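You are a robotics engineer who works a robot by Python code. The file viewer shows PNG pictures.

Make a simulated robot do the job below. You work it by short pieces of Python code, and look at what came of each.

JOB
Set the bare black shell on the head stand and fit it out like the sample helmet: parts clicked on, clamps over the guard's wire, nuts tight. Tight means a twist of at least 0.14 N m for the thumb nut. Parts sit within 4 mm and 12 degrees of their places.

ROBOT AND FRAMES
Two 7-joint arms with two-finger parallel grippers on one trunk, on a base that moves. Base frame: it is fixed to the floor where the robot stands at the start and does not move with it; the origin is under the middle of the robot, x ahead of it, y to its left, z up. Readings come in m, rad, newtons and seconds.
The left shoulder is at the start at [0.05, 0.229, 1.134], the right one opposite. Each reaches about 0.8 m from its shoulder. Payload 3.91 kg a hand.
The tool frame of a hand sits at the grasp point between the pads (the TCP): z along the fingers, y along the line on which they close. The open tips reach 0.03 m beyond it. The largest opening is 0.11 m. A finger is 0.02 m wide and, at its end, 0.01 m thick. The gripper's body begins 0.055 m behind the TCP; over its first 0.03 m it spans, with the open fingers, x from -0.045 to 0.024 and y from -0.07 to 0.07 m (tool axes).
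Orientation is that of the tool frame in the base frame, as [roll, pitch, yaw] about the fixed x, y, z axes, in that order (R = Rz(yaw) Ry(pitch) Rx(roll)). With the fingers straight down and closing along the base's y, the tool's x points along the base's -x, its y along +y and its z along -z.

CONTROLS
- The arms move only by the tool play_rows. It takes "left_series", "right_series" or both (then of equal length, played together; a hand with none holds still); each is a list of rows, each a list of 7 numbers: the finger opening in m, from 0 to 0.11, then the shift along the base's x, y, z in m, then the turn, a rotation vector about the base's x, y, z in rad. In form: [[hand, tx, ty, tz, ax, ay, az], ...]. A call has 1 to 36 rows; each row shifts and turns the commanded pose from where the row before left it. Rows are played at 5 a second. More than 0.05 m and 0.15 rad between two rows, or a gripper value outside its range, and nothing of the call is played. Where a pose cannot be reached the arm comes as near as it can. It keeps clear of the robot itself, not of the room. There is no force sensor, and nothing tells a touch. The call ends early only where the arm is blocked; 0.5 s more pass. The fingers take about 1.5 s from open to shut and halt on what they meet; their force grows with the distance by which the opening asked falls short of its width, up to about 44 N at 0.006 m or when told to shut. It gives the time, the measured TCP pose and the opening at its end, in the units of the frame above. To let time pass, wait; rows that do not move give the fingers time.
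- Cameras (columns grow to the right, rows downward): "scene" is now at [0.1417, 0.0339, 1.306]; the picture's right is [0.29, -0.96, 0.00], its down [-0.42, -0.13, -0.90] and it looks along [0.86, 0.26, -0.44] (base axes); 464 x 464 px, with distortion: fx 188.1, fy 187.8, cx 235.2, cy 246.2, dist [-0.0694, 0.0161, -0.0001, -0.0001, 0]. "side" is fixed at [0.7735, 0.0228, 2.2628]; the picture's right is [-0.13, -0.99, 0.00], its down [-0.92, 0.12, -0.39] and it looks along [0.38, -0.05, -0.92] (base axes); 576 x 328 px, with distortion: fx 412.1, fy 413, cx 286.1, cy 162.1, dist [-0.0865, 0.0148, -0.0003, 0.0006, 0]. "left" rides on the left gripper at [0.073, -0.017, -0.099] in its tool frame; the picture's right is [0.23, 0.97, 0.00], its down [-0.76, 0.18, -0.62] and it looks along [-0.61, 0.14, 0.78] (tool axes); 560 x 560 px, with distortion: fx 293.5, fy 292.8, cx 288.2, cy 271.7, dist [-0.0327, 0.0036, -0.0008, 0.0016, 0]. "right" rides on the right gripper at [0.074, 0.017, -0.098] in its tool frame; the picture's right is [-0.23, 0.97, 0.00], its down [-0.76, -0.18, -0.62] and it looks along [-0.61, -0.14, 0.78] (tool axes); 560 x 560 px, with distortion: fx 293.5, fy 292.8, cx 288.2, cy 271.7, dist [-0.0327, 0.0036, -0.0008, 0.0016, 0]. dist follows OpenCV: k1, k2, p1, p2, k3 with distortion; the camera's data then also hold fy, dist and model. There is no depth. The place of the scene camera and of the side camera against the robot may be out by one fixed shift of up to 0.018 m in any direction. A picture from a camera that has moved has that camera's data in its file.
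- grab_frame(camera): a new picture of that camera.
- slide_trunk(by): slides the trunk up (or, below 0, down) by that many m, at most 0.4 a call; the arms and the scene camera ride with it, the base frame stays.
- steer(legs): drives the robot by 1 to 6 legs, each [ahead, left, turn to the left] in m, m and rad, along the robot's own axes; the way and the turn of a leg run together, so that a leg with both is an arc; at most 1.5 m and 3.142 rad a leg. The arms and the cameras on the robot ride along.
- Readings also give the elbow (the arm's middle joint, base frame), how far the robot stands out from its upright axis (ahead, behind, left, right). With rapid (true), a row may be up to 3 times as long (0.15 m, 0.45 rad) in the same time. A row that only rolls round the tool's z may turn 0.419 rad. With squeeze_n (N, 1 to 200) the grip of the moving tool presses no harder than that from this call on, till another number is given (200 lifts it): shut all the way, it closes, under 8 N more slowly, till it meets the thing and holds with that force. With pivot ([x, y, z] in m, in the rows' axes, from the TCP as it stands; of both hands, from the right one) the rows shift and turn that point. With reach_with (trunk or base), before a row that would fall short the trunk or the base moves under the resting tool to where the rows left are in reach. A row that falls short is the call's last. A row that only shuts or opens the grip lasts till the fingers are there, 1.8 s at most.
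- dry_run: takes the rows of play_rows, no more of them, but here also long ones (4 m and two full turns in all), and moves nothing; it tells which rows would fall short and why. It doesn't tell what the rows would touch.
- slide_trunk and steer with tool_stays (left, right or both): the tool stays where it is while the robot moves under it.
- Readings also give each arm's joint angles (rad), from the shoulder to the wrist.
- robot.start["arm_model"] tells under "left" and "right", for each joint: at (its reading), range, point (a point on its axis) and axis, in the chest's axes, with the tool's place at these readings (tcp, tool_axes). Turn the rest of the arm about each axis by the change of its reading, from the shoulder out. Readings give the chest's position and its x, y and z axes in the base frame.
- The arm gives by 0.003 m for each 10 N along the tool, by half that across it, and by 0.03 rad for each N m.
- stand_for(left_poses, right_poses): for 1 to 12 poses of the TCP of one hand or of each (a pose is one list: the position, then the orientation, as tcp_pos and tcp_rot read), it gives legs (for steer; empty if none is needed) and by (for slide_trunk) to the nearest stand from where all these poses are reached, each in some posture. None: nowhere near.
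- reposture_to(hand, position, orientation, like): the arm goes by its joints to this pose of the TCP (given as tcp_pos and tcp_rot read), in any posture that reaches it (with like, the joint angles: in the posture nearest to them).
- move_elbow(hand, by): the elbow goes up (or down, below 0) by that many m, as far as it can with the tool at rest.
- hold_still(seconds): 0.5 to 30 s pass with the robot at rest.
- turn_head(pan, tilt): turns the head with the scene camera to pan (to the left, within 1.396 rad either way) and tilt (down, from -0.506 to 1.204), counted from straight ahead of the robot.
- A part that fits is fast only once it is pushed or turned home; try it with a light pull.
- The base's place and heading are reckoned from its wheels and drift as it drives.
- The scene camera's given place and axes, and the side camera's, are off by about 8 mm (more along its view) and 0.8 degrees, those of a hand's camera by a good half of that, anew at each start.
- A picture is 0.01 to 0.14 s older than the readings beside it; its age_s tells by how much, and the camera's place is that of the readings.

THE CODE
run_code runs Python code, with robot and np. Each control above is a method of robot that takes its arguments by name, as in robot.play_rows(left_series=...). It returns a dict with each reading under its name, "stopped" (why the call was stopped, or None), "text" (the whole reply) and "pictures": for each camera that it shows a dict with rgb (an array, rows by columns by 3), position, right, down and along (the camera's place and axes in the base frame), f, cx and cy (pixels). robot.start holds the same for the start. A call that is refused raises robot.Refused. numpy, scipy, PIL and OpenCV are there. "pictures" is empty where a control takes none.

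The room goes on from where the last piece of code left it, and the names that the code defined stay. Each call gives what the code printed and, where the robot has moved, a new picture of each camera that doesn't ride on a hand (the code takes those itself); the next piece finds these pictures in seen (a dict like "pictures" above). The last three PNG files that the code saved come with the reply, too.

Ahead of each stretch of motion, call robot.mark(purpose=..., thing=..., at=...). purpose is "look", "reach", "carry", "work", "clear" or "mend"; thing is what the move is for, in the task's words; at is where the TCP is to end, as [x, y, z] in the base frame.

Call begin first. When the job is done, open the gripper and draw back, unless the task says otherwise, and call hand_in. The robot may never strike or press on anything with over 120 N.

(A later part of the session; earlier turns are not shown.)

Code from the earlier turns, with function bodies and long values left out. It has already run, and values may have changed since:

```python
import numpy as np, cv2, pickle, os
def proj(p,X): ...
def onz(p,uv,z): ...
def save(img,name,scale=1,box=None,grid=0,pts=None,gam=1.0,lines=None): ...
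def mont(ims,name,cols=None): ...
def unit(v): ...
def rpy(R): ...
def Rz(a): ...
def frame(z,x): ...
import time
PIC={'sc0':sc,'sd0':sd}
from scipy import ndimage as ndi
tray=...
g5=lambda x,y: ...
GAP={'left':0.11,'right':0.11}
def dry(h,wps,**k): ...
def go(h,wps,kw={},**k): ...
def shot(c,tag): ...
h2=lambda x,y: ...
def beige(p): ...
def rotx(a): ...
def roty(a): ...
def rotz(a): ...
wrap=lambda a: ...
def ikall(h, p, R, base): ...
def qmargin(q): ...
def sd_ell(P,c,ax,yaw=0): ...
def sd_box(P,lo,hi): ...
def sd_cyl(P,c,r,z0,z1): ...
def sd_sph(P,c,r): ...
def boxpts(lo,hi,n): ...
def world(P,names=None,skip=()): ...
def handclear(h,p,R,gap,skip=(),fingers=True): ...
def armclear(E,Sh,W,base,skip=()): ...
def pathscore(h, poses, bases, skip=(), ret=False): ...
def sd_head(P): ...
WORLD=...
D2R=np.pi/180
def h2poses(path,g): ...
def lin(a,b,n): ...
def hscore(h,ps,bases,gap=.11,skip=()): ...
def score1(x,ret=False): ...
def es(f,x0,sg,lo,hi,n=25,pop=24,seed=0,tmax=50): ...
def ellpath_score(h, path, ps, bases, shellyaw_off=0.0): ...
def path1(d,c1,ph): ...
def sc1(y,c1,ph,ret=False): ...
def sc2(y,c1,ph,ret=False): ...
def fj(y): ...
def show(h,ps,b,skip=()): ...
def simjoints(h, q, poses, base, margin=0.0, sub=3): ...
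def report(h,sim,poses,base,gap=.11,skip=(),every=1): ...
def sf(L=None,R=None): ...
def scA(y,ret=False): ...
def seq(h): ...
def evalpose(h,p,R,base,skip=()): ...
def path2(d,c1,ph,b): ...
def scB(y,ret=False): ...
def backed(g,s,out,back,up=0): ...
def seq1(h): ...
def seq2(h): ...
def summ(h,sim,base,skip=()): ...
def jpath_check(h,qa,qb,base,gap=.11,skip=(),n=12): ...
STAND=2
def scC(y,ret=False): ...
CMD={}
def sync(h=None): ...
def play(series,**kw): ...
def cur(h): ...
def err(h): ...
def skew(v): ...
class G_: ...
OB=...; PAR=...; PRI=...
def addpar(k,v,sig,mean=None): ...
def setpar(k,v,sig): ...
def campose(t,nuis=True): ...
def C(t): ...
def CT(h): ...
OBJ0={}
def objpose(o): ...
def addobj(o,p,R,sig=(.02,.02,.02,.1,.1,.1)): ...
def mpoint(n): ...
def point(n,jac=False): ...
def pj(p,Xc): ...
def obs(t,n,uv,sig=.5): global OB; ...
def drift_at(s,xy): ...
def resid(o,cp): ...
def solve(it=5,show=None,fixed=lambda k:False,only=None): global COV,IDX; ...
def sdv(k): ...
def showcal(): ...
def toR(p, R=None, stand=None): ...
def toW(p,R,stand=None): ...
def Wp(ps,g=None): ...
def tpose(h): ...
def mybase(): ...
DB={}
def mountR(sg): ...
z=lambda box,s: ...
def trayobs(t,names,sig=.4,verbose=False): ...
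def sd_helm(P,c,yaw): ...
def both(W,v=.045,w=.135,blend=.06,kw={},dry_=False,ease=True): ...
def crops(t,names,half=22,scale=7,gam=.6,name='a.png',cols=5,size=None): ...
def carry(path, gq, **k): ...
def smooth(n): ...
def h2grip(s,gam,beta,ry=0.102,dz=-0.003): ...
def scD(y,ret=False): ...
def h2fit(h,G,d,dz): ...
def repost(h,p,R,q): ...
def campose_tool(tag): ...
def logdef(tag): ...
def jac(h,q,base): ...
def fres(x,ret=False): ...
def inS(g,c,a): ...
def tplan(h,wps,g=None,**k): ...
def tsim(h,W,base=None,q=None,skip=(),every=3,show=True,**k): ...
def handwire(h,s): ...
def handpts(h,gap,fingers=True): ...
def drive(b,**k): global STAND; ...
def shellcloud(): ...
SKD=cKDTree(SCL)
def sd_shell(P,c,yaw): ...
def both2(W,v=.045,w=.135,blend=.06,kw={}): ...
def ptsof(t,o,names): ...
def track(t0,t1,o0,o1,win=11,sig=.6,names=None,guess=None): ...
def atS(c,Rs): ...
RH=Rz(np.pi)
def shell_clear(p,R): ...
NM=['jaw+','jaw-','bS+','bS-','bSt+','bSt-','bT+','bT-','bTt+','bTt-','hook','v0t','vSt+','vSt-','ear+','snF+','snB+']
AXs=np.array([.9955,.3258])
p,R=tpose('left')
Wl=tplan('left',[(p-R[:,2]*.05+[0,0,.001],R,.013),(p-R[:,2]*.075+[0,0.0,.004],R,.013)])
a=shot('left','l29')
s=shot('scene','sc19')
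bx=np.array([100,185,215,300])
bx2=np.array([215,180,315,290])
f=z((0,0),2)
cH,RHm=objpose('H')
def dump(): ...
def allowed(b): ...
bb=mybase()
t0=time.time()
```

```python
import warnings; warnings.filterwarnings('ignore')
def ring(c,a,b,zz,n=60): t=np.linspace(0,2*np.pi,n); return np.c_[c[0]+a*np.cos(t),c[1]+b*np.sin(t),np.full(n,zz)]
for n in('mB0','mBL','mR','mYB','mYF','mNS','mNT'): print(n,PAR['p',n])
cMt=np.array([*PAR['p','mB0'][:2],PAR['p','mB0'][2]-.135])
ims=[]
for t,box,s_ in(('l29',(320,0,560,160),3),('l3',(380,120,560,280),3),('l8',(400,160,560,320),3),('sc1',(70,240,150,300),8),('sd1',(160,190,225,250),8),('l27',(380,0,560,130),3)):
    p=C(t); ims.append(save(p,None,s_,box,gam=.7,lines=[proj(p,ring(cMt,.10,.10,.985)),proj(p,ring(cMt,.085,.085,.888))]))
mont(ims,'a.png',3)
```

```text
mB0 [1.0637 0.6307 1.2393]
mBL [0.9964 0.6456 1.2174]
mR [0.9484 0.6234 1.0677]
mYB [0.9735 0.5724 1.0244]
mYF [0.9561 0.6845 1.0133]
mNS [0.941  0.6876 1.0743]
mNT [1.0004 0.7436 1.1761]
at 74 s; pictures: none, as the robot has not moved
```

View /workdir/runs/start0/a.png

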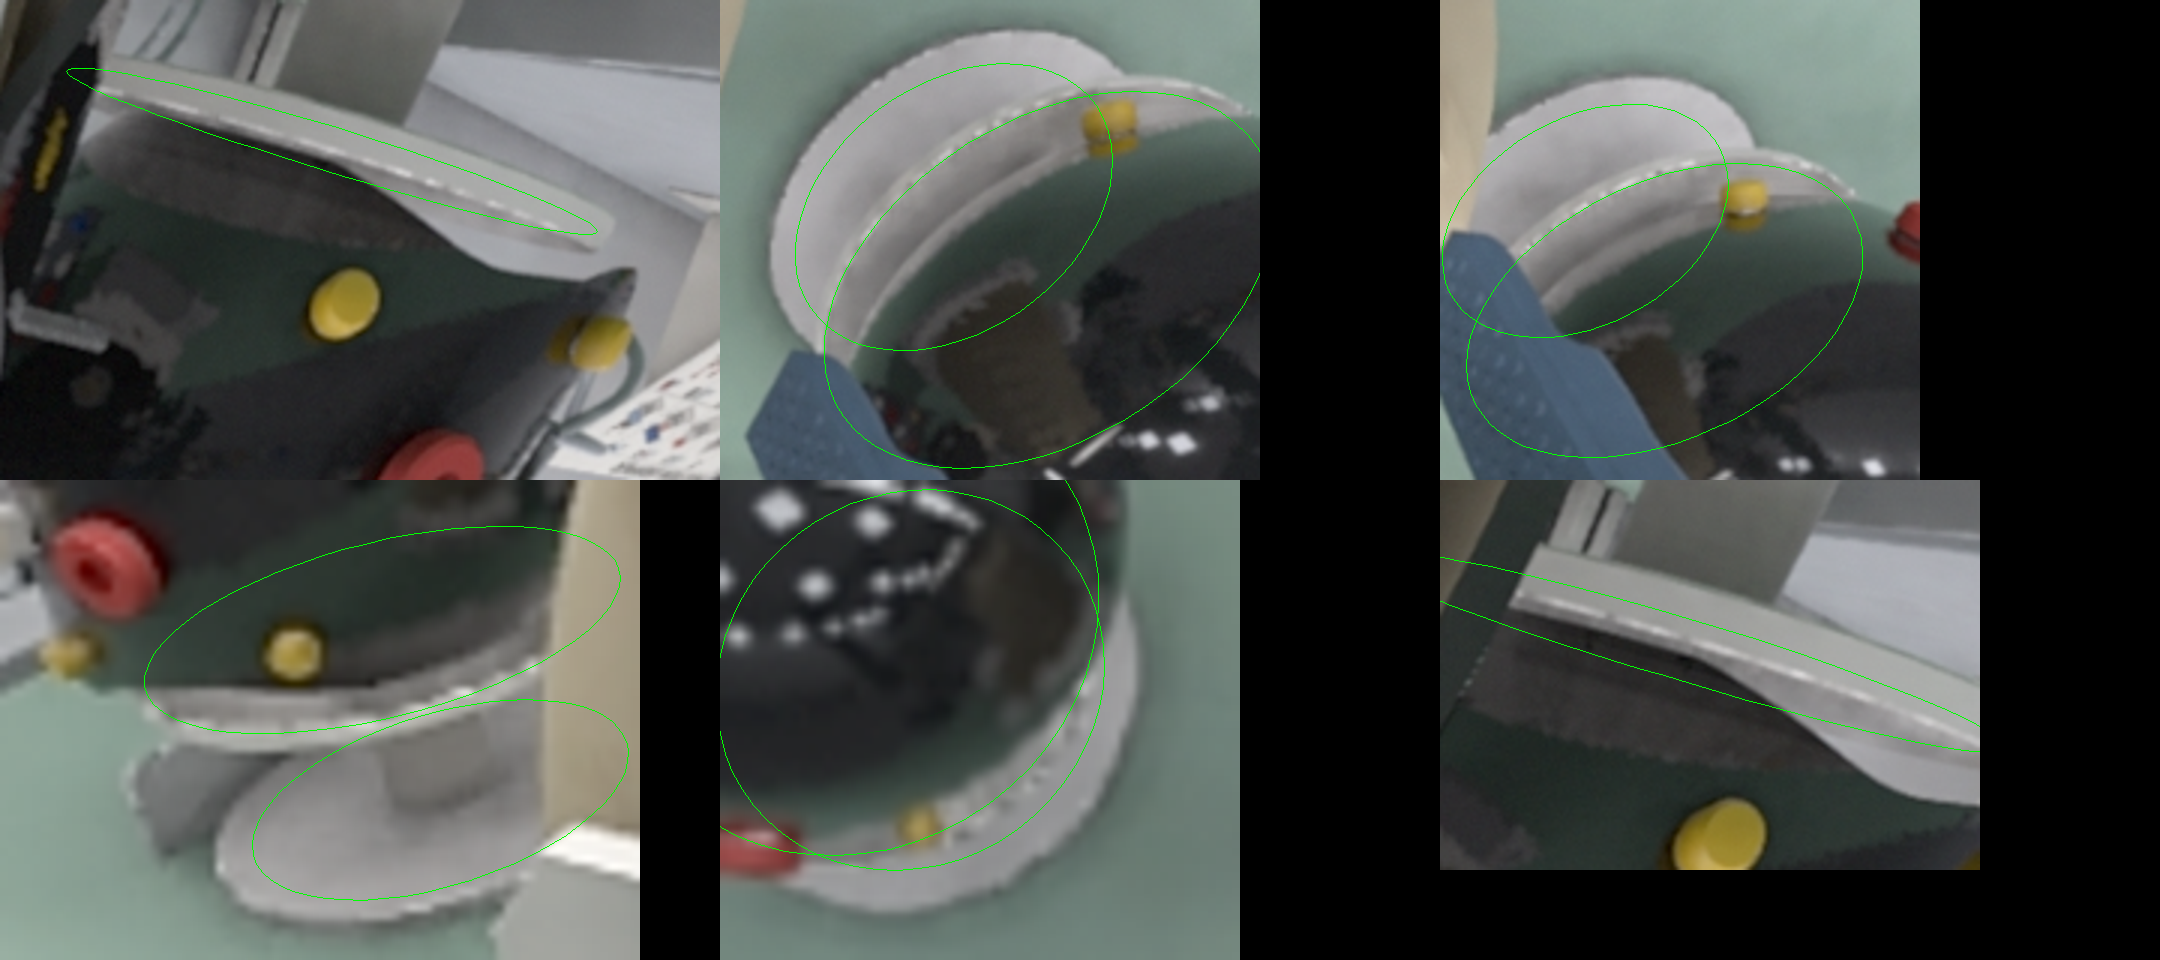

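```python
lib9=r'''
GO=np.array([.68,-.2,.84]); GS=.005; GN=(156,244,124)
def gridpts(lo=None,hi=None):
    a=np.zeros(3,int) if lo is None else np.clip(((np.array(lo)-GO)/GS).astype(int),0,GN); b=np.array(GN) if hi is None else np.clip(((np.array(hi)-GO)/GS).astype(int)+1,0,GN)
    sl=tuple(slice(x,y) for x,y in zip(a,b)); return sl,np.stack(np.meshgrid(*[GO[i]+GS*np.arange(a[i],b[i]) for i in range(3)],indexing='ij'),-1)
def gadd(G,f,lo,hi,pad=.13):
    sl,P=gridpts(np.array(lo)-pad,np.array(hi)+pad); G[sl]=np.minimum(G[sl],f(P.reshape(-1,3)).reshape(P.shape[:3]))
def sd_axcyl(P,a,n,r,h):
    Q=P-a; t=Q@n; d=np.stack([np.linalg.norm(Q-t[...,None]*n,axis=-1)-r,np.abs(t-h/2)-h/2],-1); return np.linalg.norm(np.maximum(d,0),axis=-1)+np.minimum(d.max(-1),0)
def gq_(G,P):
    sh=P.shape[:-1]; return ndi.map_coordinates(G,((P.reshape(-1,3)-GO)/GS).T,order=1,mode='constant',cval=.2).reshape(sh)
def gcyl(G,a,n,r,h): gadd(G,lambda P:sd_axcyl(P,a,unit(n),r,h),a-.03,a+.03,.09)
def hp(n): return point('H:'+n)
def hn(n):
    t,R=objpose('H'); s=-1 if n[-1]=='-' else 1; return R@(unit(NRM[n.rstrip('+-')])*[1,s,1])
'''
open('lib9.py','w').write(lib9); exec(lib9)
NRM={'v0':(0,0,1),'vS':(.14,.59,.795),'bT':(.775,.45,.445),'bS':(.39,.92,-.05),'ear':(0,.985,-.17),'snB':(-.37,.83,-.42),'snF':(.33,.93,-.12),'bump':(.82,0,.57)}
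ZT=.879; t0=time.time()
GM=np.full(GN,.2,np.float32); GH=np.full(GN,.2,np.float32)
RM=Rz(94*D2R); cM=np.array([1.0637,.6307,1.104])
def solid(P,c,R):
    Q=(P-c)@R; return np.minimum(sd_helm(Q,np.zeros(3),0)+np.where((Q[:,2]<-.09)|((Q[:,0]>.07)&(Q[:,2]<.03)),.2,0),SKD.query(Q,distance_upper_bound=.2)[0]-.001)
gadd(GM,lambda P:solid(P,cM,RM),cM-.13,cM+.13,.09)
gadd(GM,lambda P:np.min([sd_cyl(P,[1.061,.627],.105,.976,.987),sd_cyl(P,[1.062,.63],.102,ZT,.89),sd_cyl(P,[1.062,.63],.027,ZT,.98),sd_box(P,[.99,.735,ZT],[1.12,.765,.93])],0),[.95,.52,.87],[1.17,.77,.99],.1)
for k,r,h in(('ear',.021,.016),('snB',.01,.015),('snF',.01,.015),('bS',.02,.024),('bT',.02,.024),('vS',.012,.014),('v0',.012,.014)):
    for s in(1,-1): gcyl(GM,cM+RM@(PAR['m',k]*[1,s,1]),RM@(unit(NRM[k])*[1,s,1]),r,h)
gadd(GM,lambda P:sd_ell(P,cM+RM@[.08,0,-.03],np.array([.09,.105,.11]),94*D2R),cM+[-.11,0,-.14],cM+[.11,.18,.09],.08)
gadd(GH,lambda P:solid(P,cH,RHm),cH-.13,cH+.13,.1)
gadd(GH,lambda P:np.min([sd_box(P,[.895,.225,ZT],[1.096,.427,.893]),sd_box(P,[.914,.226,.946],[1.108,.427,.956]),sd_cyl(P,AXs,.035,ZT,.95),sd_box(P,[.872,.305,.997],[.93,.347,1.055]),sd_box(P,[.872,.273,.997],[.887,.379,1.03]),np.maximum(sd_head(P-[0,.002,0]),.925-P[:,0])],0),[.87,.22,.87],[1.11,.43,1.19],.1)
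WORLD={'table':lambda P:sd_box(P,[.742,-2,ZT-.04],[1.6,2,ZT]),'wall':lambda P:1.44-P[...,0],'post':WORLD['post'],'sample':lambda P:gq_(GM,P),'helmet':lambda P:gq_(GH,P)}
print(time.time()-t0)
def gripR(tau): return frame([np.sin(tau),0,-np.cos(tau)],[np.cos(tau),0,np.sin(tau)])
def gripP(tau,h0=.0025,s=None):
    # TCP in the part's frame (origin bottom centre): lowest tip corner h0 above the bottom
    R=gripR(tau); a=abs(tau)
    if s is None: s=np.interp(a,[0,.17,.5,.78,1.1,1.57],[.01,.007,.003,.0005,-.002,-.008])
    sg=1 if tau>=0 else -1; return np.array([-sg*s,0,h0])-R@np.array([-sg*.01,0,.03]),R
def partframe(n,roll): 
    R=frame(n,[0,0,1] if abs(n[2])<.9 else [1,0,0]); return R@Rz(roll)
def umax(th): return .742-(.13*abs(np.cos(th))+.195*abs(np.sin(th)))
def hclear(h,p,R,gap,nf=('helmet','table')):
    H=handpts(h,gap); P=p+H[:,:3]@R.T; nb=len(handpts(h,gap,False)); o={}
    for k,f in WORLD.items():
        v=f(P)-H[:,3]; o[k]=min(v[:nb].min(),v[nb:].min()+(.02 if k in nf else 0))
    return o
for k in('snB-','snF-','ear-','bS-','snB+','snF+','ear+','bS+'):
    out=[]
    for tau in(0,20,35,50,60,67,80,90,-20,-35,-50,-65,-80):
        gp,gR=gripP(tau*D2R); best=(-1,)
        for roll in np.arange(0,360,15):
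            F=partframe(hn(k),roll*D2R); R=F@gR; c=min(min(hclear('left',hp(k)+F@gp+hn(k)*o,R,.026).values()) for o in(0,.012))
            if R[0,2]>-.3: best=max(best,(c,roll))
        out.append('%d:%.0f@%d'%(tau,best[0]*1e3,best[1]))
    print(k,' '.join(out))
```

```text
18.399989128112793
Traceback (most recent call last):
  File "code86", line 55, in <module>
    out.append('%d:%.0f@%d'%(tau,best[0]*1e3,best[1]))
                                             ~~~~^^^
IndexError: tuple index out of range
at 74 s; pictures: none, as the robot has not moved
```

```python
for k in('snB-','snF-','ear-','bS-','snB+','snF+','ear+','bS+'):
    out=[]
    for tau in(0,20,35,50,60,67,80,90,-20,-35,-50,-65,-80):
        gp,gR=gripP(tau*D2R); best=(-1,0)
        for roll in np.arange(0,360,15):
            F=partframe(hn(k),roll*D2R); R=F@gR; c=min(min(hclear('left',hp(k)+F@gp+hn(k)*o,R,.026).values()) for o in(0,.012))
            if R[0,2]>-.45: best=max(best,(c,roll))
        out.append('%d:%.0f@%d'%(tau,best[0]*1e3,best[1]))
    print(k,' '.join(out))
```

```text
snB- 0:-41@345 20:-34@165 35:-27@90 50:-10@90 60:-3@90 67:1@90 80:2@90 90:-3@90 -20:-43@0 -35:-27@270 -50:-10@270 -65:-2@270 -80:8@270
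snF- 0:23@0 20:22@120 35:23@165 50:23@150 60:23@165 67:22@135 80:15@90 90:3@90 -20:24@345 -35:23@345 -50:23@330 -65:22@315 -80:19@270
ear- 0:-40@75 20:-16@75 35:-21@105 50:-0@105 60:23@105 67:21@105 80:9@105 90:0@90 -20:-17@255 -35:-2@270 -50:17@255 -65:23@285 -80:12@270
bS- 0:24@225 20:24@15 35:24@165 50:24@60 60:24@180 67:24@90 80:16@105 90:4@105 -20:24@210 -35:24@345 -50:24@240 -65:24@0 -80:22@270
snB+ 0:-31@345 20:8@225 35:23@210 50:23@210 60:23@195 67:23@195 80:11@240 90:-3@255 -20:23@15 -35:23@30 -50:23@30 -65:23@15 -80:8@45
snF+ 0:24@330 20:24@120 35:25@120 50:24@120 60:24@135 67:22@225 80:14@270 90:1@270 -20:25@315 -35:25@300 -50:24@300 -65:23@30 -80:20@90
ear+ 0:23@315 20:24@120 35:24@135 50:23@150 60:23@150 67:23@180 80:9@255 90:1@255 -20:24@300 -35:24@315 -50:23@330 -65:23@0 -80:17@75
bS+ 0:24@345 20:25@180 35:24@165 50:24@165 60:24@165 67:24@270 80:16@255 90:4@255 -20:25@0 -35:24@345 -50:24@345 -65:24@345 -80:24@75
at 74 s; pictures: none, as the robot has not moved
```

```python
ZF=.884
PD={'B':(.011,.012),'Y':(.009,.012),'R':(.020,.014),'N':(.011,.008),'C':(.009,.013),'BU':(.010,.013)}
def kind(n): return 'BU' if n=='BU' else n[0]
LEFT=set(tray)
# long axes of the white parts (toward the hole for the clamps), from the side picture
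pS=C('sd1'); PYAW={}
for n,(a_,b_) in{'C1':((222,327),(303,325)),'C2':((392,358),(448,305)),'C3':((320,548),(397,515)),'C4':((662,451),(745,455)),'BU':((602,267),(697,326))}.items():
    d=onz(pS,g5(*b_),.897)-onz(pS,g5(*a_),.897); PYAW[n]=np.arctan2(d[1],d[0]); print(n,round(np.degrees(PYAW[n])),round(np.linalg.norm(d),4),end='; ')
def others(P,me):
    d=np.full(len(P),1.)
    for n in LEFT:
        if n==me: continue
        c=PAR['p',n]; r,h=PD[kind(n)]
        if n in PYAW: L=.023 if n=='BU' else .017; d=np.minimum(d,sd_box((P-np.r_[c[:2],ZF])@Rz(PYAW[n]),[-L,-r,0],[L,r,h+.003]))
        else: d=np.minimum(d,sd_cyl(P,c[:2],r,ZF,ZF+h))
    return d
def pickpose(n,yaw,tau,**k):
    gp,gR=gripP(tau,**k); F=Rz(yaw); return np.r_[PAR['p',n][:2],ZF]+F@gp,F@gR
def pickopts(n,h,taus,yaws):
    out=[]; gap=2*PD[kind(n)][0]+.009
    for tau in taus:
        for yaw in(yaws if n not in PYAW else[PYAW[n],PYAW[n]+np.pi]):
            p,R=pickpose(n,yaw,tau*D2R); H=handpts(h,gap); c=min(hclear(h,p,R,gap).values()); o=(others(p+H[:,:3]@R.T,n)-H[:,3]).min()
            if c>.003 and o>.0015: out.append((tau,yaw,p,R,c))
    return out
def armscore(h,p,R,b):
    r=evalpose(h,p,R,b); return -1 if r is None else r[0].max()
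def evalpose(h,p,R,base,skip=()):
    r=ikall(h,p,R,base)
    if r is None: return None
    q,E,Sh,W,d=r; m=qmargin(q); c,s=armclear(E,Sh,W,base,skip)
    return np.minimum(np.minimum(m.min(-1),np.minimum(c*12+.05,s*10+.2)[None]),(0.612-d)*15),q,E,d
TAUS=(0,20,35,50,63,-20,-35,-50); YAWS=np.arange(0,360,15)*D2R
t0=time.time(); PO={n:pickopts(n,'right',TAUS,YAWS) for n in tray}; print({n:len(v) for n,v in PO.items()},time.time()-t0)
def basefor(h,th,sv,cz,back=.012):
    sg=1 if h=='left' else -1; o=Rz(th)@[.05,.229*sg,0]; return np.array([umax(th)-back,sv-o[1],th,cz])
def besttilt(h,n,b,thr=.15):
    ok=set()
    for tau,yaw,p,R,c in PO[n]:
        if tau not in ok and np.linalg.norm(p-.19*R[:,2]-(np.r_[b[:2],b[3]]+Rz(b[2])@[.05,.229*(1 if h=='left' else -1),0]))<.603 and armscore(h,p,R,b)>thr: ok.add(tau)
    return sorted(ok,key=abs)
for th in(0,45,75):
    for sv in(0.0,.1):
        for cz in(1.12,1.25):
            b=basefor('right',th*D2R,sv,cz); r={n:besttilt('right',n,b) for n in tray}; print(th,sv,cz,' '.join('%s:%s'%(n,','.join(map(str,v[:2]))) for n,v in r.items() if v))
```

```text
C1 -81 0.0324; C2 -36 0.0316; C3 -58 0.0327; C4 -85 0.0327; BU -116 0.0457; {'B1': 106, 'B2': 134, 'B3': 122, 'R1': 125, 'R2': 160, 'Y1': 100, 'Y2': 115, 'Y3': 149, 'Y4': 134, 'N1': 107, 'N2': 138, 'N3': 169, 'N4': 173, 'C1': 16, 'C2': 12, 'C3': 10, 'C4': 15, 'BU': 16} 10.384648561477661
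0 0.0 1.12 B2:63 B3:63 R1:-20,20 R2:-20,20 Y1:50,-50 Y2:50,-50 Y3:-20,20 Y4:0,-20 N1:35,-35 N2:35,-35 N3:0,-20 N4:0,-20 BU:63
0 0.0 1.25 R1:35,-35 R2:35,-35 Y3:35,-35 Y4:0,-20 N1:50,-50 N2:50,-50 N3:-20,20 N4:0,-20
0 0.1 1.12 B2:50,-50 B3:63 R1:-20,20 R2:-20,20 Y1:50,-50 Y2:35,-35 Y3:-20,20 Y4:0,-20 N1:35,-35 N2:35,-35 N3:0,-20 N4:0,-20 C4:20,-20 BU:50,-50
0 0.1 1.25 R1:-20,20 R2:-20,20 Y2:50,-50 Y3:-20,20 Y4:0,-20 N1:50,-50 N2:35,-35 N3:0,-20 N4:0,-20
45 0.0 1.12 B2:35,-35 B3:50,-50 R1:-20,20 R2:-20,20 Y1:35,-35 Y2:35,-35 Y3:-20,20 Y4:0,-20 N1:-20,20 N2:-20,20 N3:0,-20 N4:0,-20 C4:0,-20 BU:35,-35
45 0.0 1.25 B2:50,-50 B3:63 R1:-20,20 R2:-20,20 Y1:50,-50 Y2:35,-35 Y3:-20,20 Y4:0,-20 N1:35,-35 N2:35,-35 N3:0,-20 N4:0,-20 C4:-20,20 BU:50,-50
45 0.1 1.12 B1:63 B2:35,-35 B3:50,-50 R1:-20,20 R2:0,-20 Y1:35,-35 Y2:-20,20 Y3:0,-20 Y4:0,-20 N1:-20,20 N2:-20,20 N3:0,-20 N4:0,-20 C3:35,-35 C4:0,-20 BU:-20,20
45 0.1 1.25 B2:35,-35 B3:63 R1:-20,20 R2:-20,20 Y1:35,-35 Y2:35,-35 Y3:-20,20 Y4:0,-20 N1:35,-35 N2:-20,20 N3:0,-20 N4:0,-20 C4:0,-20 BU:35,-35
75 0.0 1.12 B1:50,-50 B2:35,-35 B3:35,-35 R1:0,-20 R2:0,-20 Y1:-20,20 Y2:-20,20 Y3:0,-20 Y4:0,-20 N1:-20,20 N2:-20,20 N3:0,-20 N4:0,-20 C3:-20,20 C4:0,-20 BU:-20,20
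75 0.0 1.25 B2:35,-35 B3:50,-50 R1:0,-20 R2:0,-20 Y1:35,-35 Y2:-20,20 Y3:0,-20 Y4:0,-20 N1:-20,20 N2:-20,20 N3:0,-20 N4:0,-20 C4:0,-20 BU:-20,20
75 0.1 1.12 B1:35,-35 B2:-20,20 B3:35,-35 R1:0,-20 R2:0,-20 Y1:-20,20 Y2:-20,20 Y3:0,-20 Y4:0,-20 N1:-20,20 N2:0,-20 N3:0,-20 N4:0,-20 C1:35,-35 C3:-20,20 C4:0,-20 BU:0,-20
75 0.1 1.25 B1:50,-50 B2:-20,20 B3:35,-35 R1:0,-20 R2:0,-20 Y1:-20,20 Y2:-20,20 Y3:0,-20 Y4:0,-20 N1:-20,20 N2:-20,20 N3:0,-20 N4:0,-20 C3:-20,20 C4:0,-20 BU:-20,20
at 74 s; pictures: none, as the robot has not moved
```

```python
def placepose(k,roll,tau,out=0.,**kw):
    gp,gR=gripP(tau,**kw); F=partframe(hn(k),roll); return hp(k)+F@gp+hn(k)*out,F@gR
PLO={}
def placeopts(k,h):
    if (k,h) not in PLO:
        o=[]
        for tau in TAUS+(-65,-80):
            for roll in YAWS:
                p,R=placepose(k,roll,tau*D2R); c=min(hclear(h,p,R,.028).values())
                if c>.004: o.append((tau,roll,p,R,c))
        PLO[k,h]=o
    return PLO[k,h]
def placetilts(h,k,b,thr=.2):
    r={}
    for tau,roll,p,R,c in placeopts(k,h):
        s=min(armscore(h,p,R,b),armscore(h,p+hn(k)*.05,R,b)) if r.get(tau,0)<.4 else 0
        if s>thr: r[tau]=max(r.get(tau,0),s)
    return r
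for th,sv,cz in((45,.05,1.12),(60,.05,1.12),(60,.1,1.15),(75,.05,1.12),(75,.1,1.12),(60,-.05,1.12)):
    b=basefor('right',th*D2R,sv,cz); print(th,sv,cz,b.round(3))
    for k in('snB+','snF+','ear+','bS+','bT+','bT-','bump','vS+','v0','vS-','snF-','bS-'): print('   ',k,sorted(placetilts('right',k,b)),end='')
    print()
```

```text
45 0.05 1.12 [0.5   0.177 0.785 1.12 ]
    snB+ [-65, -50, -35, -20, 20, 35, 50, 63]    snF+ [-80, -65, -50, -35, -20, 20, 35, 50, 63]    ear+ [-80, -65, -50, -35, -20, 0, 20, 35, 50, 63]    bS+ [-80, -65, -50, -35, 35, 50, 63]    bT+ [-80, -65, -50, 50, 63]    bT- [-80, -65, -50, -35, -20, 20, 35, 50, 63]    bump [-80, -65, -50, -35, -20, 20, 35, 50, 63]    vS+ [-80, -65, -50, -35, -20, 0, 20, 35, 50, 63]    v0 [-80, -65, -50, -35, -20, 20, 35, 50, 63]    vS- [-80, -65, -50, -35, 35, 50, 63]    snF- [-80, -65, 63]    bS- [-80, -65, 63]
60 0.05 1.12 [0.496 0.121 1.047 1.12 ]
    snB+ [-65, -50, -35, -20, 20, 35, 50, 63]    snF+ [-80, -65, -50, -35, 35, 50, 63]    ear+ [-80, -65, -50, -35, -20, 0, 20, 35, 50, 63]    bS+ [-80, -65, -50, -35, 35, 50, 63]    bT+ [-80, -65, -50, -35, 35, 50, 63]    bT- [-80, -65, -50, -35, -20, 20, 35, 50, 63]    bump [-80, -65, -50, -35, -20, 20, 35, 50, 63]    vS+ [-80, -65, -50, -35, -20, 0, 20, 35, 50, 63]    v0 [-80, -65, -50, -35, -20, 20, 35, 50, 63]    vS- [-80, -65, -50, -35, 35, 50, 63]    snF- []    bS- [-80, -65, 63]
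60 0.1 1.15 [0.496 0.171 1.047 1.15 ]
    snB+ [-80, -65, -50, -35, -20, 20, 35, 50, 63]    snF+ [-80, -65, -50, -35, -20, 20, 35, 50, 63]    ear+ [-80, -65, -50, -35, -20, 0, 20, 35, 50, 63]    bS+ [-80, -65, -50, -35, 35, 50, 63]    bT+ [-80, -65, 63]    bT- [-80, -65, -50, -35, -20, 20, 35, 50, 63]    bump [-80, -65, -50, -35, 35, 50, 63]    vS+ [-80, -65, -50, -35, -20, 0, 20, 35, 50, 63]    v0 [-80, -65, -50, -35, -20, 20, 35, 50, 63]    vS- [-80, -65, -50, -35, 35, 50, 63]    snF- [-65]    bS- [-80, -65, 63]
75 0.05 1.12 [0.508 0.061 1.309 1.12 ]
    snB+ [-80, -65, -50, -35, -20, 20, 35, 50, 63]    snF+ [-80, -65, -50, -35, 35, 50, 63]    ear+ [-80, -65, -50, -35, -20, 0, 20, 35, 50, 63]    bS+ [-80, -65, -50, 50, 63]    bT+ [-80, -65, -50, 50, 63]    bT- [-80, -65, -50, -35, 35, 50, 63]    bump [-80, -65, -50, -35, 35, 50, 63]    vS+ [-80, -65, -50, -35, -20, 0, 20, 35, 50, 63]    v0 [-80, -65, -50, -35, -20, 20, 35, 50, 63]    vS- [-80, -65, -50, 50, 63]    snF- []    bS- []
75 0.1 1.12 [0.508 0.111 1.309 1.12 ]
    snB+ [-80, -65, -50, -35, -20, 20, 35, 50, 63]    snF+ [-80, -65, -50, -35, 35, 50, 63]    ear+ [-80, -65, -50, -35, -20, 0, 20, 35, 50, 63]    bS+ [-80, -65, -50, 50, 63]    bT+ [-80, -65, -50, 50, 63]    bT- [-80, -65, -50, 50, 63]    bump [-80, -65, -50, -35, 35, 50, 63]    vS+ [-80, -65, -50, -35, -20, 0, 20, 35, 50, 63]    v0 [-80, -65, -50, -35, -20, 20, 35, 50, 63]    vS- [-80, -65, -50, 50, 63]    snF- []    bS- []
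60 -0.05 1.12 [0.496 0.021 1.047 1.12 ]
    snB+ [-65, -50, -35, -20, 20, 35, 50, 63]    snF+ [-80, -65, -50, -35, 35, 50, 63]    ear+ [-80, -65, -50, -35, -20, 0, 20, 35, 50, 63]    bS+ [-80, -65, -50, 50, 63]    bT+ [-80, -65, -50, -35, -20, 20, 35, 50, 63]    bT- [-80, -65, -50, -35, -20, 20, 35, 50, 63]    bump [-80, -65, -50, -35, -20, 0, 20, 35, 50, 63]    vS+ [-80, -65, -50, -35, -20, 0, 20, 35, 50, 63]    v0 [-80, -65, -50, -35, -20, 20, 35, 50, 63]    vS- [-80, -65, -50, 50, 63]    snF- [-80]    bS- [-80, -65]
at 74 s; pictures: none, as the robot has not moved
```

```python
lib10=r'''
def bfk(h,q):
    sg=1 if h=='left' else -1; N=len(q); Sh=np.array([.05,.229*sg,0]); ey=np.array([0,-1.,0])
    R1=roty(-q[:,0]); R2=R1@rotx(sg*q[:,1]); R3=R2@rotz(sg*q[:,2]); R4=R3@roty(-q[:,3]); R5=R4@rotz(sg*q[:,4]); R6=R5@roty(-q[:,5]); R7=R6@rotz(sg*q[:,6])
    E=Sh+R3@EV; W=E+R4@FV; R=R7@R0; p=W+.19*R[:,:,2]
    A=np.stack([np.tile(ey,(N,1)),sg*R1[:,:,0],sg*R2[:,:,2],-R3[:,:,1],sg*R4[:,:,2],-R5[:,:,1],sg*R6[:,:,2]],1)
    O=np.stack([np.tile(Sh,(N,1))]*3+[E,W,W,W],1); J=np.concatenate([np.cross(A,p[:,None]-O),.3*A],2).transpose(0,2,1)
    return p,R,J,Sh,E,W
def blog(R): return Rot.from_matrix(R).as_rotvec()
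def bexp(w): return Rot.from_rotvec(w).as_matrix()
AR=np.r_[[.06]*3,.056,.05,.043,.038,.04]; AT=np.array([.5,.75,1.]); FT=np.array([.15,.35,.55,.8,1.])
def wmin(P,skip=()): return np.min([f(P) for k,f in WORLD.items() if k not in skip],0)
def bsim(h,q,legs,base,gap,extra=None):
    # legs: list of (P[N,3],R[N,3,3],steps,near); near=True ignores the fingers near bench/helmet
    N=len(legs[0][0]); q=np.array(np.broadcast_to(q,(N,7))); Rb=Rz(base[2]); o=np.array([base[0],base[1],base[3]])
    H=handpts(h,gap); nb=len(handpts(h,gap,False)); H=np.r_[H[:nb][np.r_[0:nb-7:2,nb-7:nb]],H[nb:][::3]]; nb=len(H)-len(handpts(h,gap)[nb:][::3])
    if extra is not None: H=np.r_[H,extra]
    out={k:np.full(N,9.) for k in('m','arm','self','hand','d')}; out['err']=np.zeros(N); out['len']=np.zeros(N); qs=[]
    p0,R0_,*_=bfk(h,q)
    for P,R,n,near in legs:
        P=(P-o)@Rb; R=Rb.T@R; w=blog(R@R0_.transpose(0,2,1))
        for t in np.arange(1,n+1)/n:
            pt=p0+(P-p0)*t; Rt=bexp(w*t)@R0_
            for it in range(2):
                p,Rc,J,Sh,E,W=bfk(h,q); e=np.c_[pt-p,.3*blog(Rt@Rc.transpose(0,2,1))]
                dq=(J.transpose(0,2,1)@np.linalg.solve(J@J.transpose(0,2,1)+1e-4*np.eye(6),e[...,None]))[...,0]
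                dq*=np.minimum(1,.4/(np.abs(dq).max(1,keepdims=True)+1e-9)); q=np.clip(q+dq,RNG[:,0],RNG[:,1]); out['len']+=np.linalg.norm(dq,axis=1)
            p,Rc,J,Sh,E,W=bfk(h,q); out['err']=np.maximum(out['err'],np.linalg.norm(pt-p,axis=1)+.3*np.linalg.norm(blog(Rt@Rc.transpose(0,2,1)),axis=1))
            out['m']=np.minimum(out['m'],qmargin(q).min(1)); out['d']=np.minimum(out['d'],.612-np.linalg.norm(W-Sh,axis=1))
            A=np.concatenate([Sh+(E-Sh)[:,None]*AT[:,None],E[:,None]+(W-E)[:,None]*FT[:,None]],1)
            out['arm']=np.minimum(out['arm'],(wmin(A@Rb.T+o)-AR).min(1))
            Hc=pt[:,None]+H[:,:3]@Rt.transpose(0,2,1); bd=lambda X:np.minimum(sd_box(X,[-.12,-.14,-.6],[.12,.14,.07]),sd_sph(X,[.06,0,.19],.10))
            out['self']=np.minimum(out['self'],np.minimum((bd(A)-AR).min(1),(bd(Hc)-H[:,3]).min(1)-.02))
            k=nb if near else len(H); out['hand']=np.minimum(out['hand'],(wmin(Hc[:,:k]@Rb.T+o)-H[:k,3]).min(1)+(.008 if near else 0))
        p0,R0_=P,R; qs.append(q.copy())
    out['qs']=qs; out['q']=q
    out['score']=np.min([out['m'],out['arm']*12+.05,out['self']*10+.2,out['hand']*18,out['d']*15,.5-out['err']*50],0)
    return out
def via(Pa,Ra,Pb,Rb_,V,f=None):
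    la=np.linalg.norm(V-Pa,axis=1); lb=np.linalg.norm(Pb-V,axis=1); f=la/(la+lb+1e-9) if f is None else f*np.ones(len(la))
    return bexp(blog(Rb_@Ra.transpose(0,2,1))*f[:,None])@Ra
def desc(o,i): return 'score %.2f m %.2f arm %.3f self %.3f hand %.3f d %.3f err %.3f len %.1f'%tuple(o[k][i] for k in('score','m','arm','self','hand','d','err','len'))
def transfer(h,q,A,Bq,base,gap,vias,extra=None,steps=10,cap=.4):
    # q[N,7], A,Bq: (P[N,3],R[N,3,3]); tries each via; returns best per candidate
    N=len(q); best=None
    for vi,V in enumerate(vias):
        Vp=(A[0]+Bq[0])/2 if V is None else np.tile(V[:3],(N,1)); Rv=via(*A,*Bq,Vp,V[3] if V is not None and len(V)>3 else None)
        o=bsim(h,q,[(Vp,Rv,steps,False),(*Bq,steps,False)],base,gap,extra); o['V']=Vp; o['Rv']=Rv; del o['qs']
        o['val']=np.minimum(o['score'],cap)-.012*o['len']-.1*(np.linalg.norm(Vp-A[0],axis=1)+np.linalg.norm(Bq[0]-Vp,axis=1))
        if best is None: best=o
        else:
            m=o['val']>best['val']
            for k in o: best[k][m]=o[k][m]
    return best
'''
open('lib10.py','w').write(lib10); exec(lib10)
q=joints('right')[None]; p,R,J,*_=bfk('right',q); print(p,ARM['right'].fk(q[0])[0],np.abs(R[0]-ARM['right'].fk(q[0])[1]).max())
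VIAS=[None,(1.17,.08,1.02),(1.08,.06,1.15),(1.17,.2,1.2),(1.12,.25,1.29),(.97,.08,1.22),(.9,.12,1.12)]
def cycle(h,n,k,base,taus,q0=None,start=None,rolls=YAWS,vias=VIAS,top=4,lift=.07,out=.05,npick=14,pre=.08,verbose=True,cap=.4):
    gap=2*PD[kind(n)][0]+.01; C_=[]
    for tau,yaw,p,R,c in pickopts(n,h,taus,YAWS):
        r=evalpose(h,p,R,base)
        if r is None or r[0].max()<.08: continue
        Pp=p+np.array([0,0,pre*.75])-R[:,2]*pre*.35
        if q0 is None:
            r=evalpose(h,Pp,R,base)
            if r is None: continue
            for br in(0,1):
                s=ndi.uniform_filter1d(r[0][br],3,mode='wrap'); j=s.argmax()
                if s[j]>.08: C_.append((tau,yaw,p,R,Pp,r[1][br,j]))
        else: C_.append((tau,yaw,p,R,Pp,q0))
    if not C_: print('no pick'); return []
    P,R,Pp,Q=[np.array([c[i] for c in C_]) for i in(2,3,4,5)]; N=len(P); val=np.zeros(N); sc=np.full(N,9.); t1=None
    if q0 is not None:
        t1=transfer(h,Q,(np.tile(start[0],(N,1)),np.tile(start[1],(N,1,1))),(Pp,R),base,gap,vias,cap=cap); Q=t1['q']; sc=t1['score']; val=t1['val']-np.minimum(sc,cap)
    Pl=P+[0,0,lift*.8]-R[:,:,2]*lift*.3; o=bsim(h,Q,[(P,R,4,True),(Pl,R,3,True)],base,gap); sc=np.minimum(sc,o['score']); rank=np.minimum(sc,cap)+val
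    I=[i for i in np.argsort(-rank)[:npick] if sc[i]>0.02]
    D=[]
    for i in I:
        for roll in rolls:
            p,Rr=placepose(k,roll,C_[i][0]*D2R)
            if min(hclear(h,p,Rr,gap).values())>.003 and armscore(h,p,Rr,base)>.08: D.append((i,roll,p,Rr))
    if not D: print('no place',len(I),np.sort(sc)[-3:]); return []
    ii=np.array([d[0] for d in D]); Pz=np.array([d[2] for d in D]); Rr=np.array([d[3] for d in D]); Po=Pz+hn(k)*out; ex=np.array([[0,0,.027,PD[kind(n)][0]+.003]])
    t2=transfer(h,o['q'][ii],(Pl[ii],R[ii]),(Po,Rr),base,gap,vias,ex,cap=cap); o2=bsim(h,t2['q'],[(Pz,Rr,3,True)],base,gap)
    s=np.minimum(np.minimum(sc[ii],t2['score']),o2['score']); v=np.minimum(s,cap)+val[ii]+t2['val']-np.minimum(t2['score'],cap); res=[]
    for j in np.argsort(-v)[:top]:
        i=ii[j]; r=dict(h=h,n=n,k=k,tau=C_[i][0]*D2R,yaw=C_[i][1],roll=D[j][1],qpre=Q[i],pre=(Pp[i],R[i]),pick=(P[i],R[i]),lift=(Pl[i],R[i]),via2=(t2['V'][j],t2['Rv'][j]),out=(Po[j],Rr[j]),place=(Pz[j],Rr[j]),qend=o2['q'][j],qout=t2['q'][j],score=s[j],val=v[j],via1=None if t1 is None else(t1['V'][i],t1['Rv'][i]))
        res.append(r)
        if verbose: print('%s->%s tau %d yaw %d roll %d score %.2f (pick %.2f carry %.2f place %.2f) val %.2f'%(n,k,C_[i][0],np.degrees(r['yaw']),np.degrees(r['roll']),s[j],sc[i],t2['score'][j],o2['score'][j],v[j]),'qpre',Q[i].round(1),'qend',r['qend'].round(1),'via',r['via2'][0].round(2))
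    return res
'''
lib10b=open('lib10.py').read()
t0=time.time()
print(time.time()-t0)
```

```text
Traceback (most recent call last):
  File "code90", line 93
    '''
    ^
SyntaxError: unterminated triple-quoted string literal (detected at line 96)
at 74 s; pictures: none, as the robot has not moved
```

```python
import time
import inspect
import dis
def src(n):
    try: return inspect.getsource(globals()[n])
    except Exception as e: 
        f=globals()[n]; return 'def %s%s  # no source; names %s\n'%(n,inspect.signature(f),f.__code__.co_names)
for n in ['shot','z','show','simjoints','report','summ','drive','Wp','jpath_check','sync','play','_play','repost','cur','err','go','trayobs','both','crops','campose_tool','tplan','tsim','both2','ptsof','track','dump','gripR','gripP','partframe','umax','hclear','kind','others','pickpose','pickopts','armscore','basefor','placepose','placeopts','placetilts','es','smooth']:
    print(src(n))
print(WORLD.keys(), NRM, PD, PYAW, LEFT)
print({k:(PAR[k]*1000).round(1) for k in PAR if k[0] in('m','fing')})
a=shot('scene','tmp'); b=shot('side','tmp2')
mont([save(a,None,2),save(b,None,2)],'o1.png',2)
```

```text
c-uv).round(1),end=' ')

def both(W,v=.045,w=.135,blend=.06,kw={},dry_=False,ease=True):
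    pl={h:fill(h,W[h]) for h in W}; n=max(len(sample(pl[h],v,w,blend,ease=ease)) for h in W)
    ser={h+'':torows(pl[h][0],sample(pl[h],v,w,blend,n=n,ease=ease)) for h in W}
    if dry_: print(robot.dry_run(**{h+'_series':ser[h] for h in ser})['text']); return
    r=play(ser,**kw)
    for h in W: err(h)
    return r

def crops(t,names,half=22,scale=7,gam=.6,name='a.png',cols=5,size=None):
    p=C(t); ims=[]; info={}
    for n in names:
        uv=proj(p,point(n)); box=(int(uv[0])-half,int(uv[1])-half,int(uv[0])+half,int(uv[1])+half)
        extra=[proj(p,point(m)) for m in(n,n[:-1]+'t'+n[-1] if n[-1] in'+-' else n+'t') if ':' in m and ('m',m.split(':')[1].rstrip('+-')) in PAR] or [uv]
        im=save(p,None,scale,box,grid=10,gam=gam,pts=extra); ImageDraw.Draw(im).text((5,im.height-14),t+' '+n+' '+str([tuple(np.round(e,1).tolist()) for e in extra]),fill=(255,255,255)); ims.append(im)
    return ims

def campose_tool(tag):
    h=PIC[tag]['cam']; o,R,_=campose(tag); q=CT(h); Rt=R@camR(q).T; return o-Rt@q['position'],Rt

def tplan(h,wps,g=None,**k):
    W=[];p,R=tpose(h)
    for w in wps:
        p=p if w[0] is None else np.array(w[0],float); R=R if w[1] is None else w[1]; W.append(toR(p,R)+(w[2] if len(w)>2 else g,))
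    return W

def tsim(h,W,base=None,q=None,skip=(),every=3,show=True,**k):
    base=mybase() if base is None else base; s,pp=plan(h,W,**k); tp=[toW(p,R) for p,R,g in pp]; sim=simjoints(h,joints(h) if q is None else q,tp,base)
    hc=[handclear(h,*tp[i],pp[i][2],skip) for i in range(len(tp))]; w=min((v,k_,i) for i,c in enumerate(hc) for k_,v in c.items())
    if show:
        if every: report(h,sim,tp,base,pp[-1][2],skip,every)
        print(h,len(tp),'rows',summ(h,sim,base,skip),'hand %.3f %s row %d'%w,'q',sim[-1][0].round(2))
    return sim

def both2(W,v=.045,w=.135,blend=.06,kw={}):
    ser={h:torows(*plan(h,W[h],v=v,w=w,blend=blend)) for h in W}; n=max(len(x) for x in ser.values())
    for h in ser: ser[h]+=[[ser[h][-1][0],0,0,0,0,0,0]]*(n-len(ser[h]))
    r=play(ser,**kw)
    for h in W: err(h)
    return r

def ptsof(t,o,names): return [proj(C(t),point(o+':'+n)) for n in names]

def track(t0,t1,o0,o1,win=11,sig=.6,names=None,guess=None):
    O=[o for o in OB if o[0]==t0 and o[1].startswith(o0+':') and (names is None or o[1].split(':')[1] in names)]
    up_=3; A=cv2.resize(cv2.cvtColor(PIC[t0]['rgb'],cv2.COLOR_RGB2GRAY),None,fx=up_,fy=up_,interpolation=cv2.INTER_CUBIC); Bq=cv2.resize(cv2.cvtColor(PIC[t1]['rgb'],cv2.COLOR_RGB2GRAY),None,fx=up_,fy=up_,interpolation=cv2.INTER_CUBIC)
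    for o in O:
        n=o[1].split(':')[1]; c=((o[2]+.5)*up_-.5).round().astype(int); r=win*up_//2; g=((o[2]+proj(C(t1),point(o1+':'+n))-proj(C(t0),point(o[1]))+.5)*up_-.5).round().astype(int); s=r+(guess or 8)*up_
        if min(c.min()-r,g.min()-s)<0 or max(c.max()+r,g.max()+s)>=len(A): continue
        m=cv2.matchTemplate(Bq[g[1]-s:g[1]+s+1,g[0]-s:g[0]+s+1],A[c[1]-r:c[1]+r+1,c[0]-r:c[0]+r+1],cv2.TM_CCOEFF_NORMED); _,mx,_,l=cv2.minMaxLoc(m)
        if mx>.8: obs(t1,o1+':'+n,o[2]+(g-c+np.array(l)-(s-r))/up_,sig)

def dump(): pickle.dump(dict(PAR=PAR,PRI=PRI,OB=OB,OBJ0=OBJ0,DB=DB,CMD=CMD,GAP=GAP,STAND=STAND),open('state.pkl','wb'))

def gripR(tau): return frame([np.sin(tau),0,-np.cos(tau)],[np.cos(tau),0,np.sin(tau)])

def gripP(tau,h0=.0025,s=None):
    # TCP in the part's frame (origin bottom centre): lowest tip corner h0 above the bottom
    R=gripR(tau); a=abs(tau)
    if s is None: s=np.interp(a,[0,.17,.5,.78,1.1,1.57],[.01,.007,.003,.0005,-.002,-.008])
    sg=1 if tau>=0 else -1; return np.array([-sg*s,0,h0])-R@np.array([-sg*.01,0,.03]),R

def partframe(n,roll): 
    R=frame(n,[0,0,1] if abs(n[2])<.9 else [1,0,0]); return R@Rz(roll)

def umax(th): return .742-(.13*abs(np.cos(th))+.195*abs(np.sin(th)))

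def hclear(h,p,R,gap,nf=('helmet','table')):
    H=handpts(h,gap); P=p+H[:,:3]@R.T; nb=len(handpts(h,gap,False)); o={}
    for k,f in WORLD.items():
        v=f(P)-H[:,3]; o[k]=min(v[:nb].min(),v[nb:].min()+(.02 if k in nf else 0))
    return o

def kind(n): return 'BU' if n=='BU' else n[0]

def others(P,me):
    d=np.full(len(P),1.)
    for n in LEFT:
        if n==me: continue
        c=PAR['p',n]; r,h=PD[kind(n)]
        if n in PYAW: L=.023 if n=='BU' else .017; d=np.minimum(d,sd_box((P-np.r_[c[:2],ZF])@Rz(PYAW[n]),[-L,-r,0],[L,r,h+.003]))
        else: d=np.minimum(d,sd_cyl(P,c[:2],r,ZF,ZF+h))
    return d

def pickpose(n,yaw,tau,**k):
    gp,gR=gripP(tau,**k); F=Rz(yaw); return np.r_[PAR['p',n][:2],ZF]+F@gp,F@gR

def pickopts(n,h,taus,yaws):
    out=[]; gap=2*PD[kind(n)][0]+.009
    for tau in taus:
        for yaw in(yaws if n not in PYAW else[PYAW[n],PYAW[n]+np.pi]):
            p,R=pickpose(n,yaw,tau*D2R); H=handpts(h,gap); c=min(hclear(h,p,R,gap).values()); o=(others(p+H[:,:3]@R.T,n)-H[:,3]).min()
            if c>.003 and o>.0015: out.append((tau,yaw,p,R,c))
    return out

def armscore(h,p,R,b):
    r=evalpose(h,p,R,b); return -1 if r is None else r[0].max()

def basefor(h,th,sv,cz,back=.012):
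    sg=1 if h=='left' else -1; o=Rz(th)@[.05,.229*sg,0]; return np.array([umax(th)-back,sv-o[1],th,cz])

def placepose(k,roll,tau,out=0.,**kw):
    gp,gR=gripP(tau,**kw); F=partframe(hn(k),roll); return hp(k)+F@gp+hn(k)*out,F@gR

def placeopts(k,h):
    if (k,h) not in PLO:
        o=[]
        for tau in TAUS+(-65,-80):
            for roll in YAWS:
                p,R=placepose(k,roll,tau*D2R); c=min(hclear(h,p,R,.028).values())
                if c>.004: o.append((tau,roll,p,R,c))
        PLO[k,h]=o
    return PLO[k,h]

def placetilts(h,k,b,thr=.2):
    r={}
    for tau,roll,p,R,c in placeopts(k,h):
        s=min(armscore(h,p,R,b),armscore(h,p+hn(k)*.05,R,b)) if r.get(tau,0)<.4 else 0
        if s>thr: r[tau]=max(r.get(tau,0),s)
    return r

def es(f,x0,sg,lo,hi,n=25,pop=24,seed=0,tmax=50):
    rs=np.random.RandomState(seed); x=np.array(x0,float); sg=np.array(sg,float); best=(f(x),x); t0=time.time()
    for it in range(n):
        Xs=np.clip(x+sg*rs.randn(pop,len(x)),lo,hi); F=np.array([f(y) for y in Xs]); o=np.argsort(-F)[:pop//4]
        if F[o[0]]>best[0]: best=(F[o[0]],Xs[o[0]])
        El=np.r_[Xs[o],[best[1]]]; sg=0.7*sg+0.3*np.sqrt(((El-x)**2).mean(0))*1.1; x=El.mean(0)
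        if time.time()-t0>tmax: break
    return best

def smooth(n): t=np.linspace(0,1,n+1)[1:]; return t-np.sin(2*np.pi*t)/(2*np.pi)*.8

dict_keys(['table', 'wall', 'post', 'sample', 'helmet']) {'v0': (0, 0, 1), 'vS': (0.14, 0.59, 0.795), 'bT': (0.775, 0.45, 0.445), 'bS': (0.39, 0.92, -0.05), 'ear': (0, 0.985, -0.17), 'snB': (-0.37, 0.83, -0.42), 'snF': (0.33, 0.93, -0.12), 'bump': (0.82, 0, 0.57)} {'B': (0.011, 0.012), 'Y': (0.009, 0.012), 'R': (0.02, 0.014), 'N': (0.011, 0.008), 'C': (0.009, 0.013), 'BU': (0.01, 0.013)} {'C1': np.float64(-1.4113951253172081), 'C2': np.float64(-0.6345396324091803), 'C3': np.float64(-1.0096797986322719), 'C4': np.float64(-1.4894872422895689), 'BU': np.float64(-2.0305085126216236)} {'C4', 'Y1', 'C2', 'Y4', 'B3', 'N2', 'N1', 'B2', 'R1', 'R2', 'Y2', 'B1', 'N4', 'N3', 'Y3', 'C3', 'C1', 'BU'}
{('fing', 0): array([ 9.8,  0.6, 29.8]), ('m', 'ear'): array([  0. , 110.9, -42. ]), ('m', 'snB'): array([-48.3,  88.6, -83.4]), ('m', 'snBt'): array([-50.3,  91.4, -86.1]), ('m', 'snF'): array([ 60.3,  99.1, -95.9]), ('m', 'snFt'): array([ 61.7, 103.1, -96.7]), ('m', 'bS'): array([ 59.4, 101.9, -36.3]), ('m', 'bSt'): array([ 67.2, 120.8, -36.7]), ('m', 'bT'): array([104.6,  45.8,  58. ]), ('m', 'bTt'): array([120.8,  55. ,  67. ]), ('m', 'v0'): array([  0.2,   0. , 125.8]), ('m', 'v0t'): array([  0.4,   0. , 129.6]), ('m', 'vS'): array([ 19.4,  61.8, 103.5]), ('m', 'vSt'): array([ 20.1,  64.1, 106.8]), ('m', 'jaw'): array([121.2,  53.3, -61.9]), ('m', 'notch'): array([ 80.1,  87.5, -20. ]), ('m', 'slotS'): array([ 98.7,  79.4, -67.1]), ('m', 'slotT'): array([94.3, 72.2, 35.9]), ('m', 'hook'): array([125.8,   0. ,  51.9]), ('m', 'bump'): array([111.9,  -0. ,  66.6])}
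at 74 s; pictures: none, as the robot has not moved
```

```python
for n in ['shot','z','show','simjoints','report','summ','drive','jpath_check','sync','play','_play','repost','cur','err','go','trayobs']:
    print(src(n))
print(list(PIC.keys()))
mont([save(a,None,2),save(b,None,2)],'o2.png',2)
```

```text
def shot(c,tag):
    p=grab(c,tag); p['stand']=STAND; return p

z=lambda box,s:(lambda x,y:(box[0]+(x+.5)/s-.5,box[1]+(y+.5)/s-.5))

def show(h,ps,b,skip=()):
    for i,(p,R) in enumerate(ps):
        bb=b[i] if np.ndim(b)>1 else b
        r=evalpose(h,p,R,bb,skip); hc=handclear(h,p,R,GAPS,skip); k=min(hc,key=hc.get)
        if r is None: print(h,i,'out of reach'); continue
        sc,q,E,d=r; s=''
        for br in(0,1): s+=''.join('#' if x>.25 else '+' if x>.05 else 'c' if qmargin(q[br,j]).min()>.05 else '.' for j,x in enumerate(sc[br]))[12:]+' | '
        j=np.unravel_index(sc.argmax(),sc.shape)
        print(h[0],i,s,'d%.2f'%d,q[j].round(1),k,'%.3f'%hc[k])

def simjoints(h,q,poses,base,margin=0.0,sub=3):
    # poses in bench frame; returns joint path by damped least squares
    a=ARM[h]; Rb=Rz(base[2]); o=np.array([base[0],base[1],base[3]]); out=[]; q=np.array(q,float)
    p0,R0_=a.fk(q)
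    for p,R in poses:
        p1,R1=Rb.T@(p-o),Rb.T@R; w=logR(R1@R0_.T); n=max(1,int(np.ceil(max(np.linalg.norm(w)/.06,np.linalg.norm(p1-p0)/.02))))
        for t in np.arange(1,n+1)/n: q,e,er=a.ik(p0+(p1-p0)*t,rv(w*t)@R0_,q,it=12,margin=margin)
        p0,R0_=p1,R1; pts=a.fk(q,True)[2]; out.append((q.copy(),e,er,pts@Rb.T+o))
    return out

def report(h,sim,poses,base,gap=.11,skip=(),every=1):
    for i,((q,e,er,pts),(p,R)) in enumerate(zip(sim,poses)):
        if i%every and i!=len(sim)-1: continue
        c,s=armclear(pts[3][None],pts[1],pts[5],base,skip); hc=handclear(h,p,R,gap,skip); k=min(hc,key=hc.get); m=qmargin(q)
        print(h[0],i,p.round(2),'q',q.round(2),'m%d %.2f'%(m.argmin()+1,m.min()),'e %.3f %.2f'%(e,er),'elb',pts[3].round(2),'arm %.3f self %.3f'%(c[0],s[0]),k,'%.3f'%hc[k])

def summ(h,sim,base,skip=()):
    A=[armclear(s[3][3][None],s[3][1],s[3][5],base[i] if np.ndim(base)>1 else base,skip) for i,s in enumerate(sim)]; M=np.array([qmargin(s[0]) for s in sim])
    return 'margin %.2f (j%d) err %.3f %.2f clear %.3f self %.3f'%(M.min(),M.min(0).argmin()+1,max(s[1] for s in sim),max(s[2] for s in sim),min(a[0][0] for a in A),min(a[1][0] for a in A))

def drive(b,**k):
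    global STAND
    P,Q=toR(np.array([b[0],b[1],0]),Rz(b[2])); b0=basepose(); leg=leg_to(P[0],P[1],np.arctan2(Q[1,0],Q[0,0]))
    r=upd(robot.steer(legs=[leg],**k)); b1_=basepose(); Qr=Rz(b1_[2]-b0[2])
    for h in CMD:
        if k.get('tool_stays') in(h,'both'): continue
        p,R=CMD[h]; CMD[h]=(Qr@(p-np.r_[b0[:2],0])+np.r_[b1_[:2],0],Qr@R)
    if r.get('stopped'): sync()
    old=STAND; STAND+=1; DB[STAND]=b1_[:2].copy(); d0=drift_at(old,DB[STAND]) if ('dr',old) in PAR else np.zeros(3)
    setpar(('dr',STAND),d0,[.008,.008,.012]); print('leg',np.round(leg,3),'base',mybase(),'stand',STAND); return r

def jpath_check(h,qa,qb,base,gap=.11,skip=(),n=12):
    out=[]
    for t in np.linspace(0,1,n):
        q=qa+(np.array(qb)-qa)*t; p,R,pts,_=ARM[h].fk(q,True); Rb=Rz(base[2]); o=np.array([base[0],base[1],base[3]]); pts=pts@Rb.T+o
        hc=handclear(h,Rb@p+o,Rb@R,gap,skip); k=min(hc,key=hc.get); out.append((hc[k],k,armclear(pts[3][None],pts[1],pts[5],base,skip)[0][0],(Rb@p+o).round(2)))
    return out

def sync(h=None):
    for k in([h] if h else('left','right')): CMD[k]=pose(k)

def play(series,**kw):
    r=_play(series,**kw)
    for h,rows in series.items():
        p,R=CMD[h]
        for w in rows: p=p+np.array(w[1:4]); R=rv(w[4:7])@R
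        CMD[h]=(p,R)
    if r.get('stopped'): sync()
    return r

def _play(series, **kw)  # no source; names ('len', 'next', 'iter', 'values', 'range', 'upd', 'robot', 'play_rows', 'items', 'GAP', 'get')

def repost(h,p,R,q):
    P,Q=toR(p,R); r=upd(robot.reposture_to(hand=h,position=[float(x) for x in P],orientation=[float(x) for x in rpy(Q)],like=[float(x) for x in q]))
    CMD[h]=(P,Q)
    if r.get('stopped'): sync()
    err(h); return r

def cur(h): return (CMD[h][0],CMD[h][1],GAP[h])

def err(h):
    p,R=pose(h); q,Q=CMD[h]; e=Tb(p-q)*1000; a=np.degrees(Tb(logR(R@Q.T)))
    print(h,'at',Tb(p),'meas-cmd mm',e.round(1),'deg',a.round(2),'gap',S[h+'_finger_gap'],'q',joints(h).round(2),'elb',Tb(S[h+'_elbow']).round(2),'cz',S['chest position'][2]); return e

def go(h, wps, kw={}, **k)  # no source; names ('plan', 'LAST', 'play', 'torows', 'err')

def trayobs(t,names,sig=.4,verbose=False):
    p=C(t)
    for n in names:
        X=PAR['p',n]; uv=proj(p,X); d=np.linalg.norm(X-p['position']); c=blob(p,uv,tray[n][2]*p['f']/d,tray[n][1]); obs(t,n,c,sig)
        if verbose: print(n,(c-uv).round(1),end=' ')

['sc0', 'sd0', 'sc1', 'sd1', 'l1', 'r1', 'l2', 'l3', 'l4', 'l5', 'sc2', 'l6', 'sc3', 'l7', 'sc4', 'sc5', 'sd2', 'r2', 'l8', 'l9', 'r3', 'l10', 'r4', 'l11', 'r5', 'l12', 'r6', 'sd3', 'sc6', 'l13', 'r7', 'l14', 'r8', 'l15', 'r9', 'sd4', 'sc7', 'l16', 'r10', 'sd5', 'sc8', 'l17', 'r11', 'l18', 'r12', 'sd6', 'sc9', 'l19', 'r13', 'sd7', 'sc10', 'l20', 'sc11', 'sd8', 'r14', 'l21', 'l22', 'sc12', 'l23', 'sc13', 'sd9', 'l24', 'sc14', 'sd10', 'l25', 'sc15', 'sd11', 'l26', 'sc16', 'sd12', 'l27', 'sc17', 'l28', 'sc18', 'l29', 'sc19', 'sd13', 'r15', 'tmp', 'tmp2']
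at 74 s; pictures: none, as the robot has not moved
```

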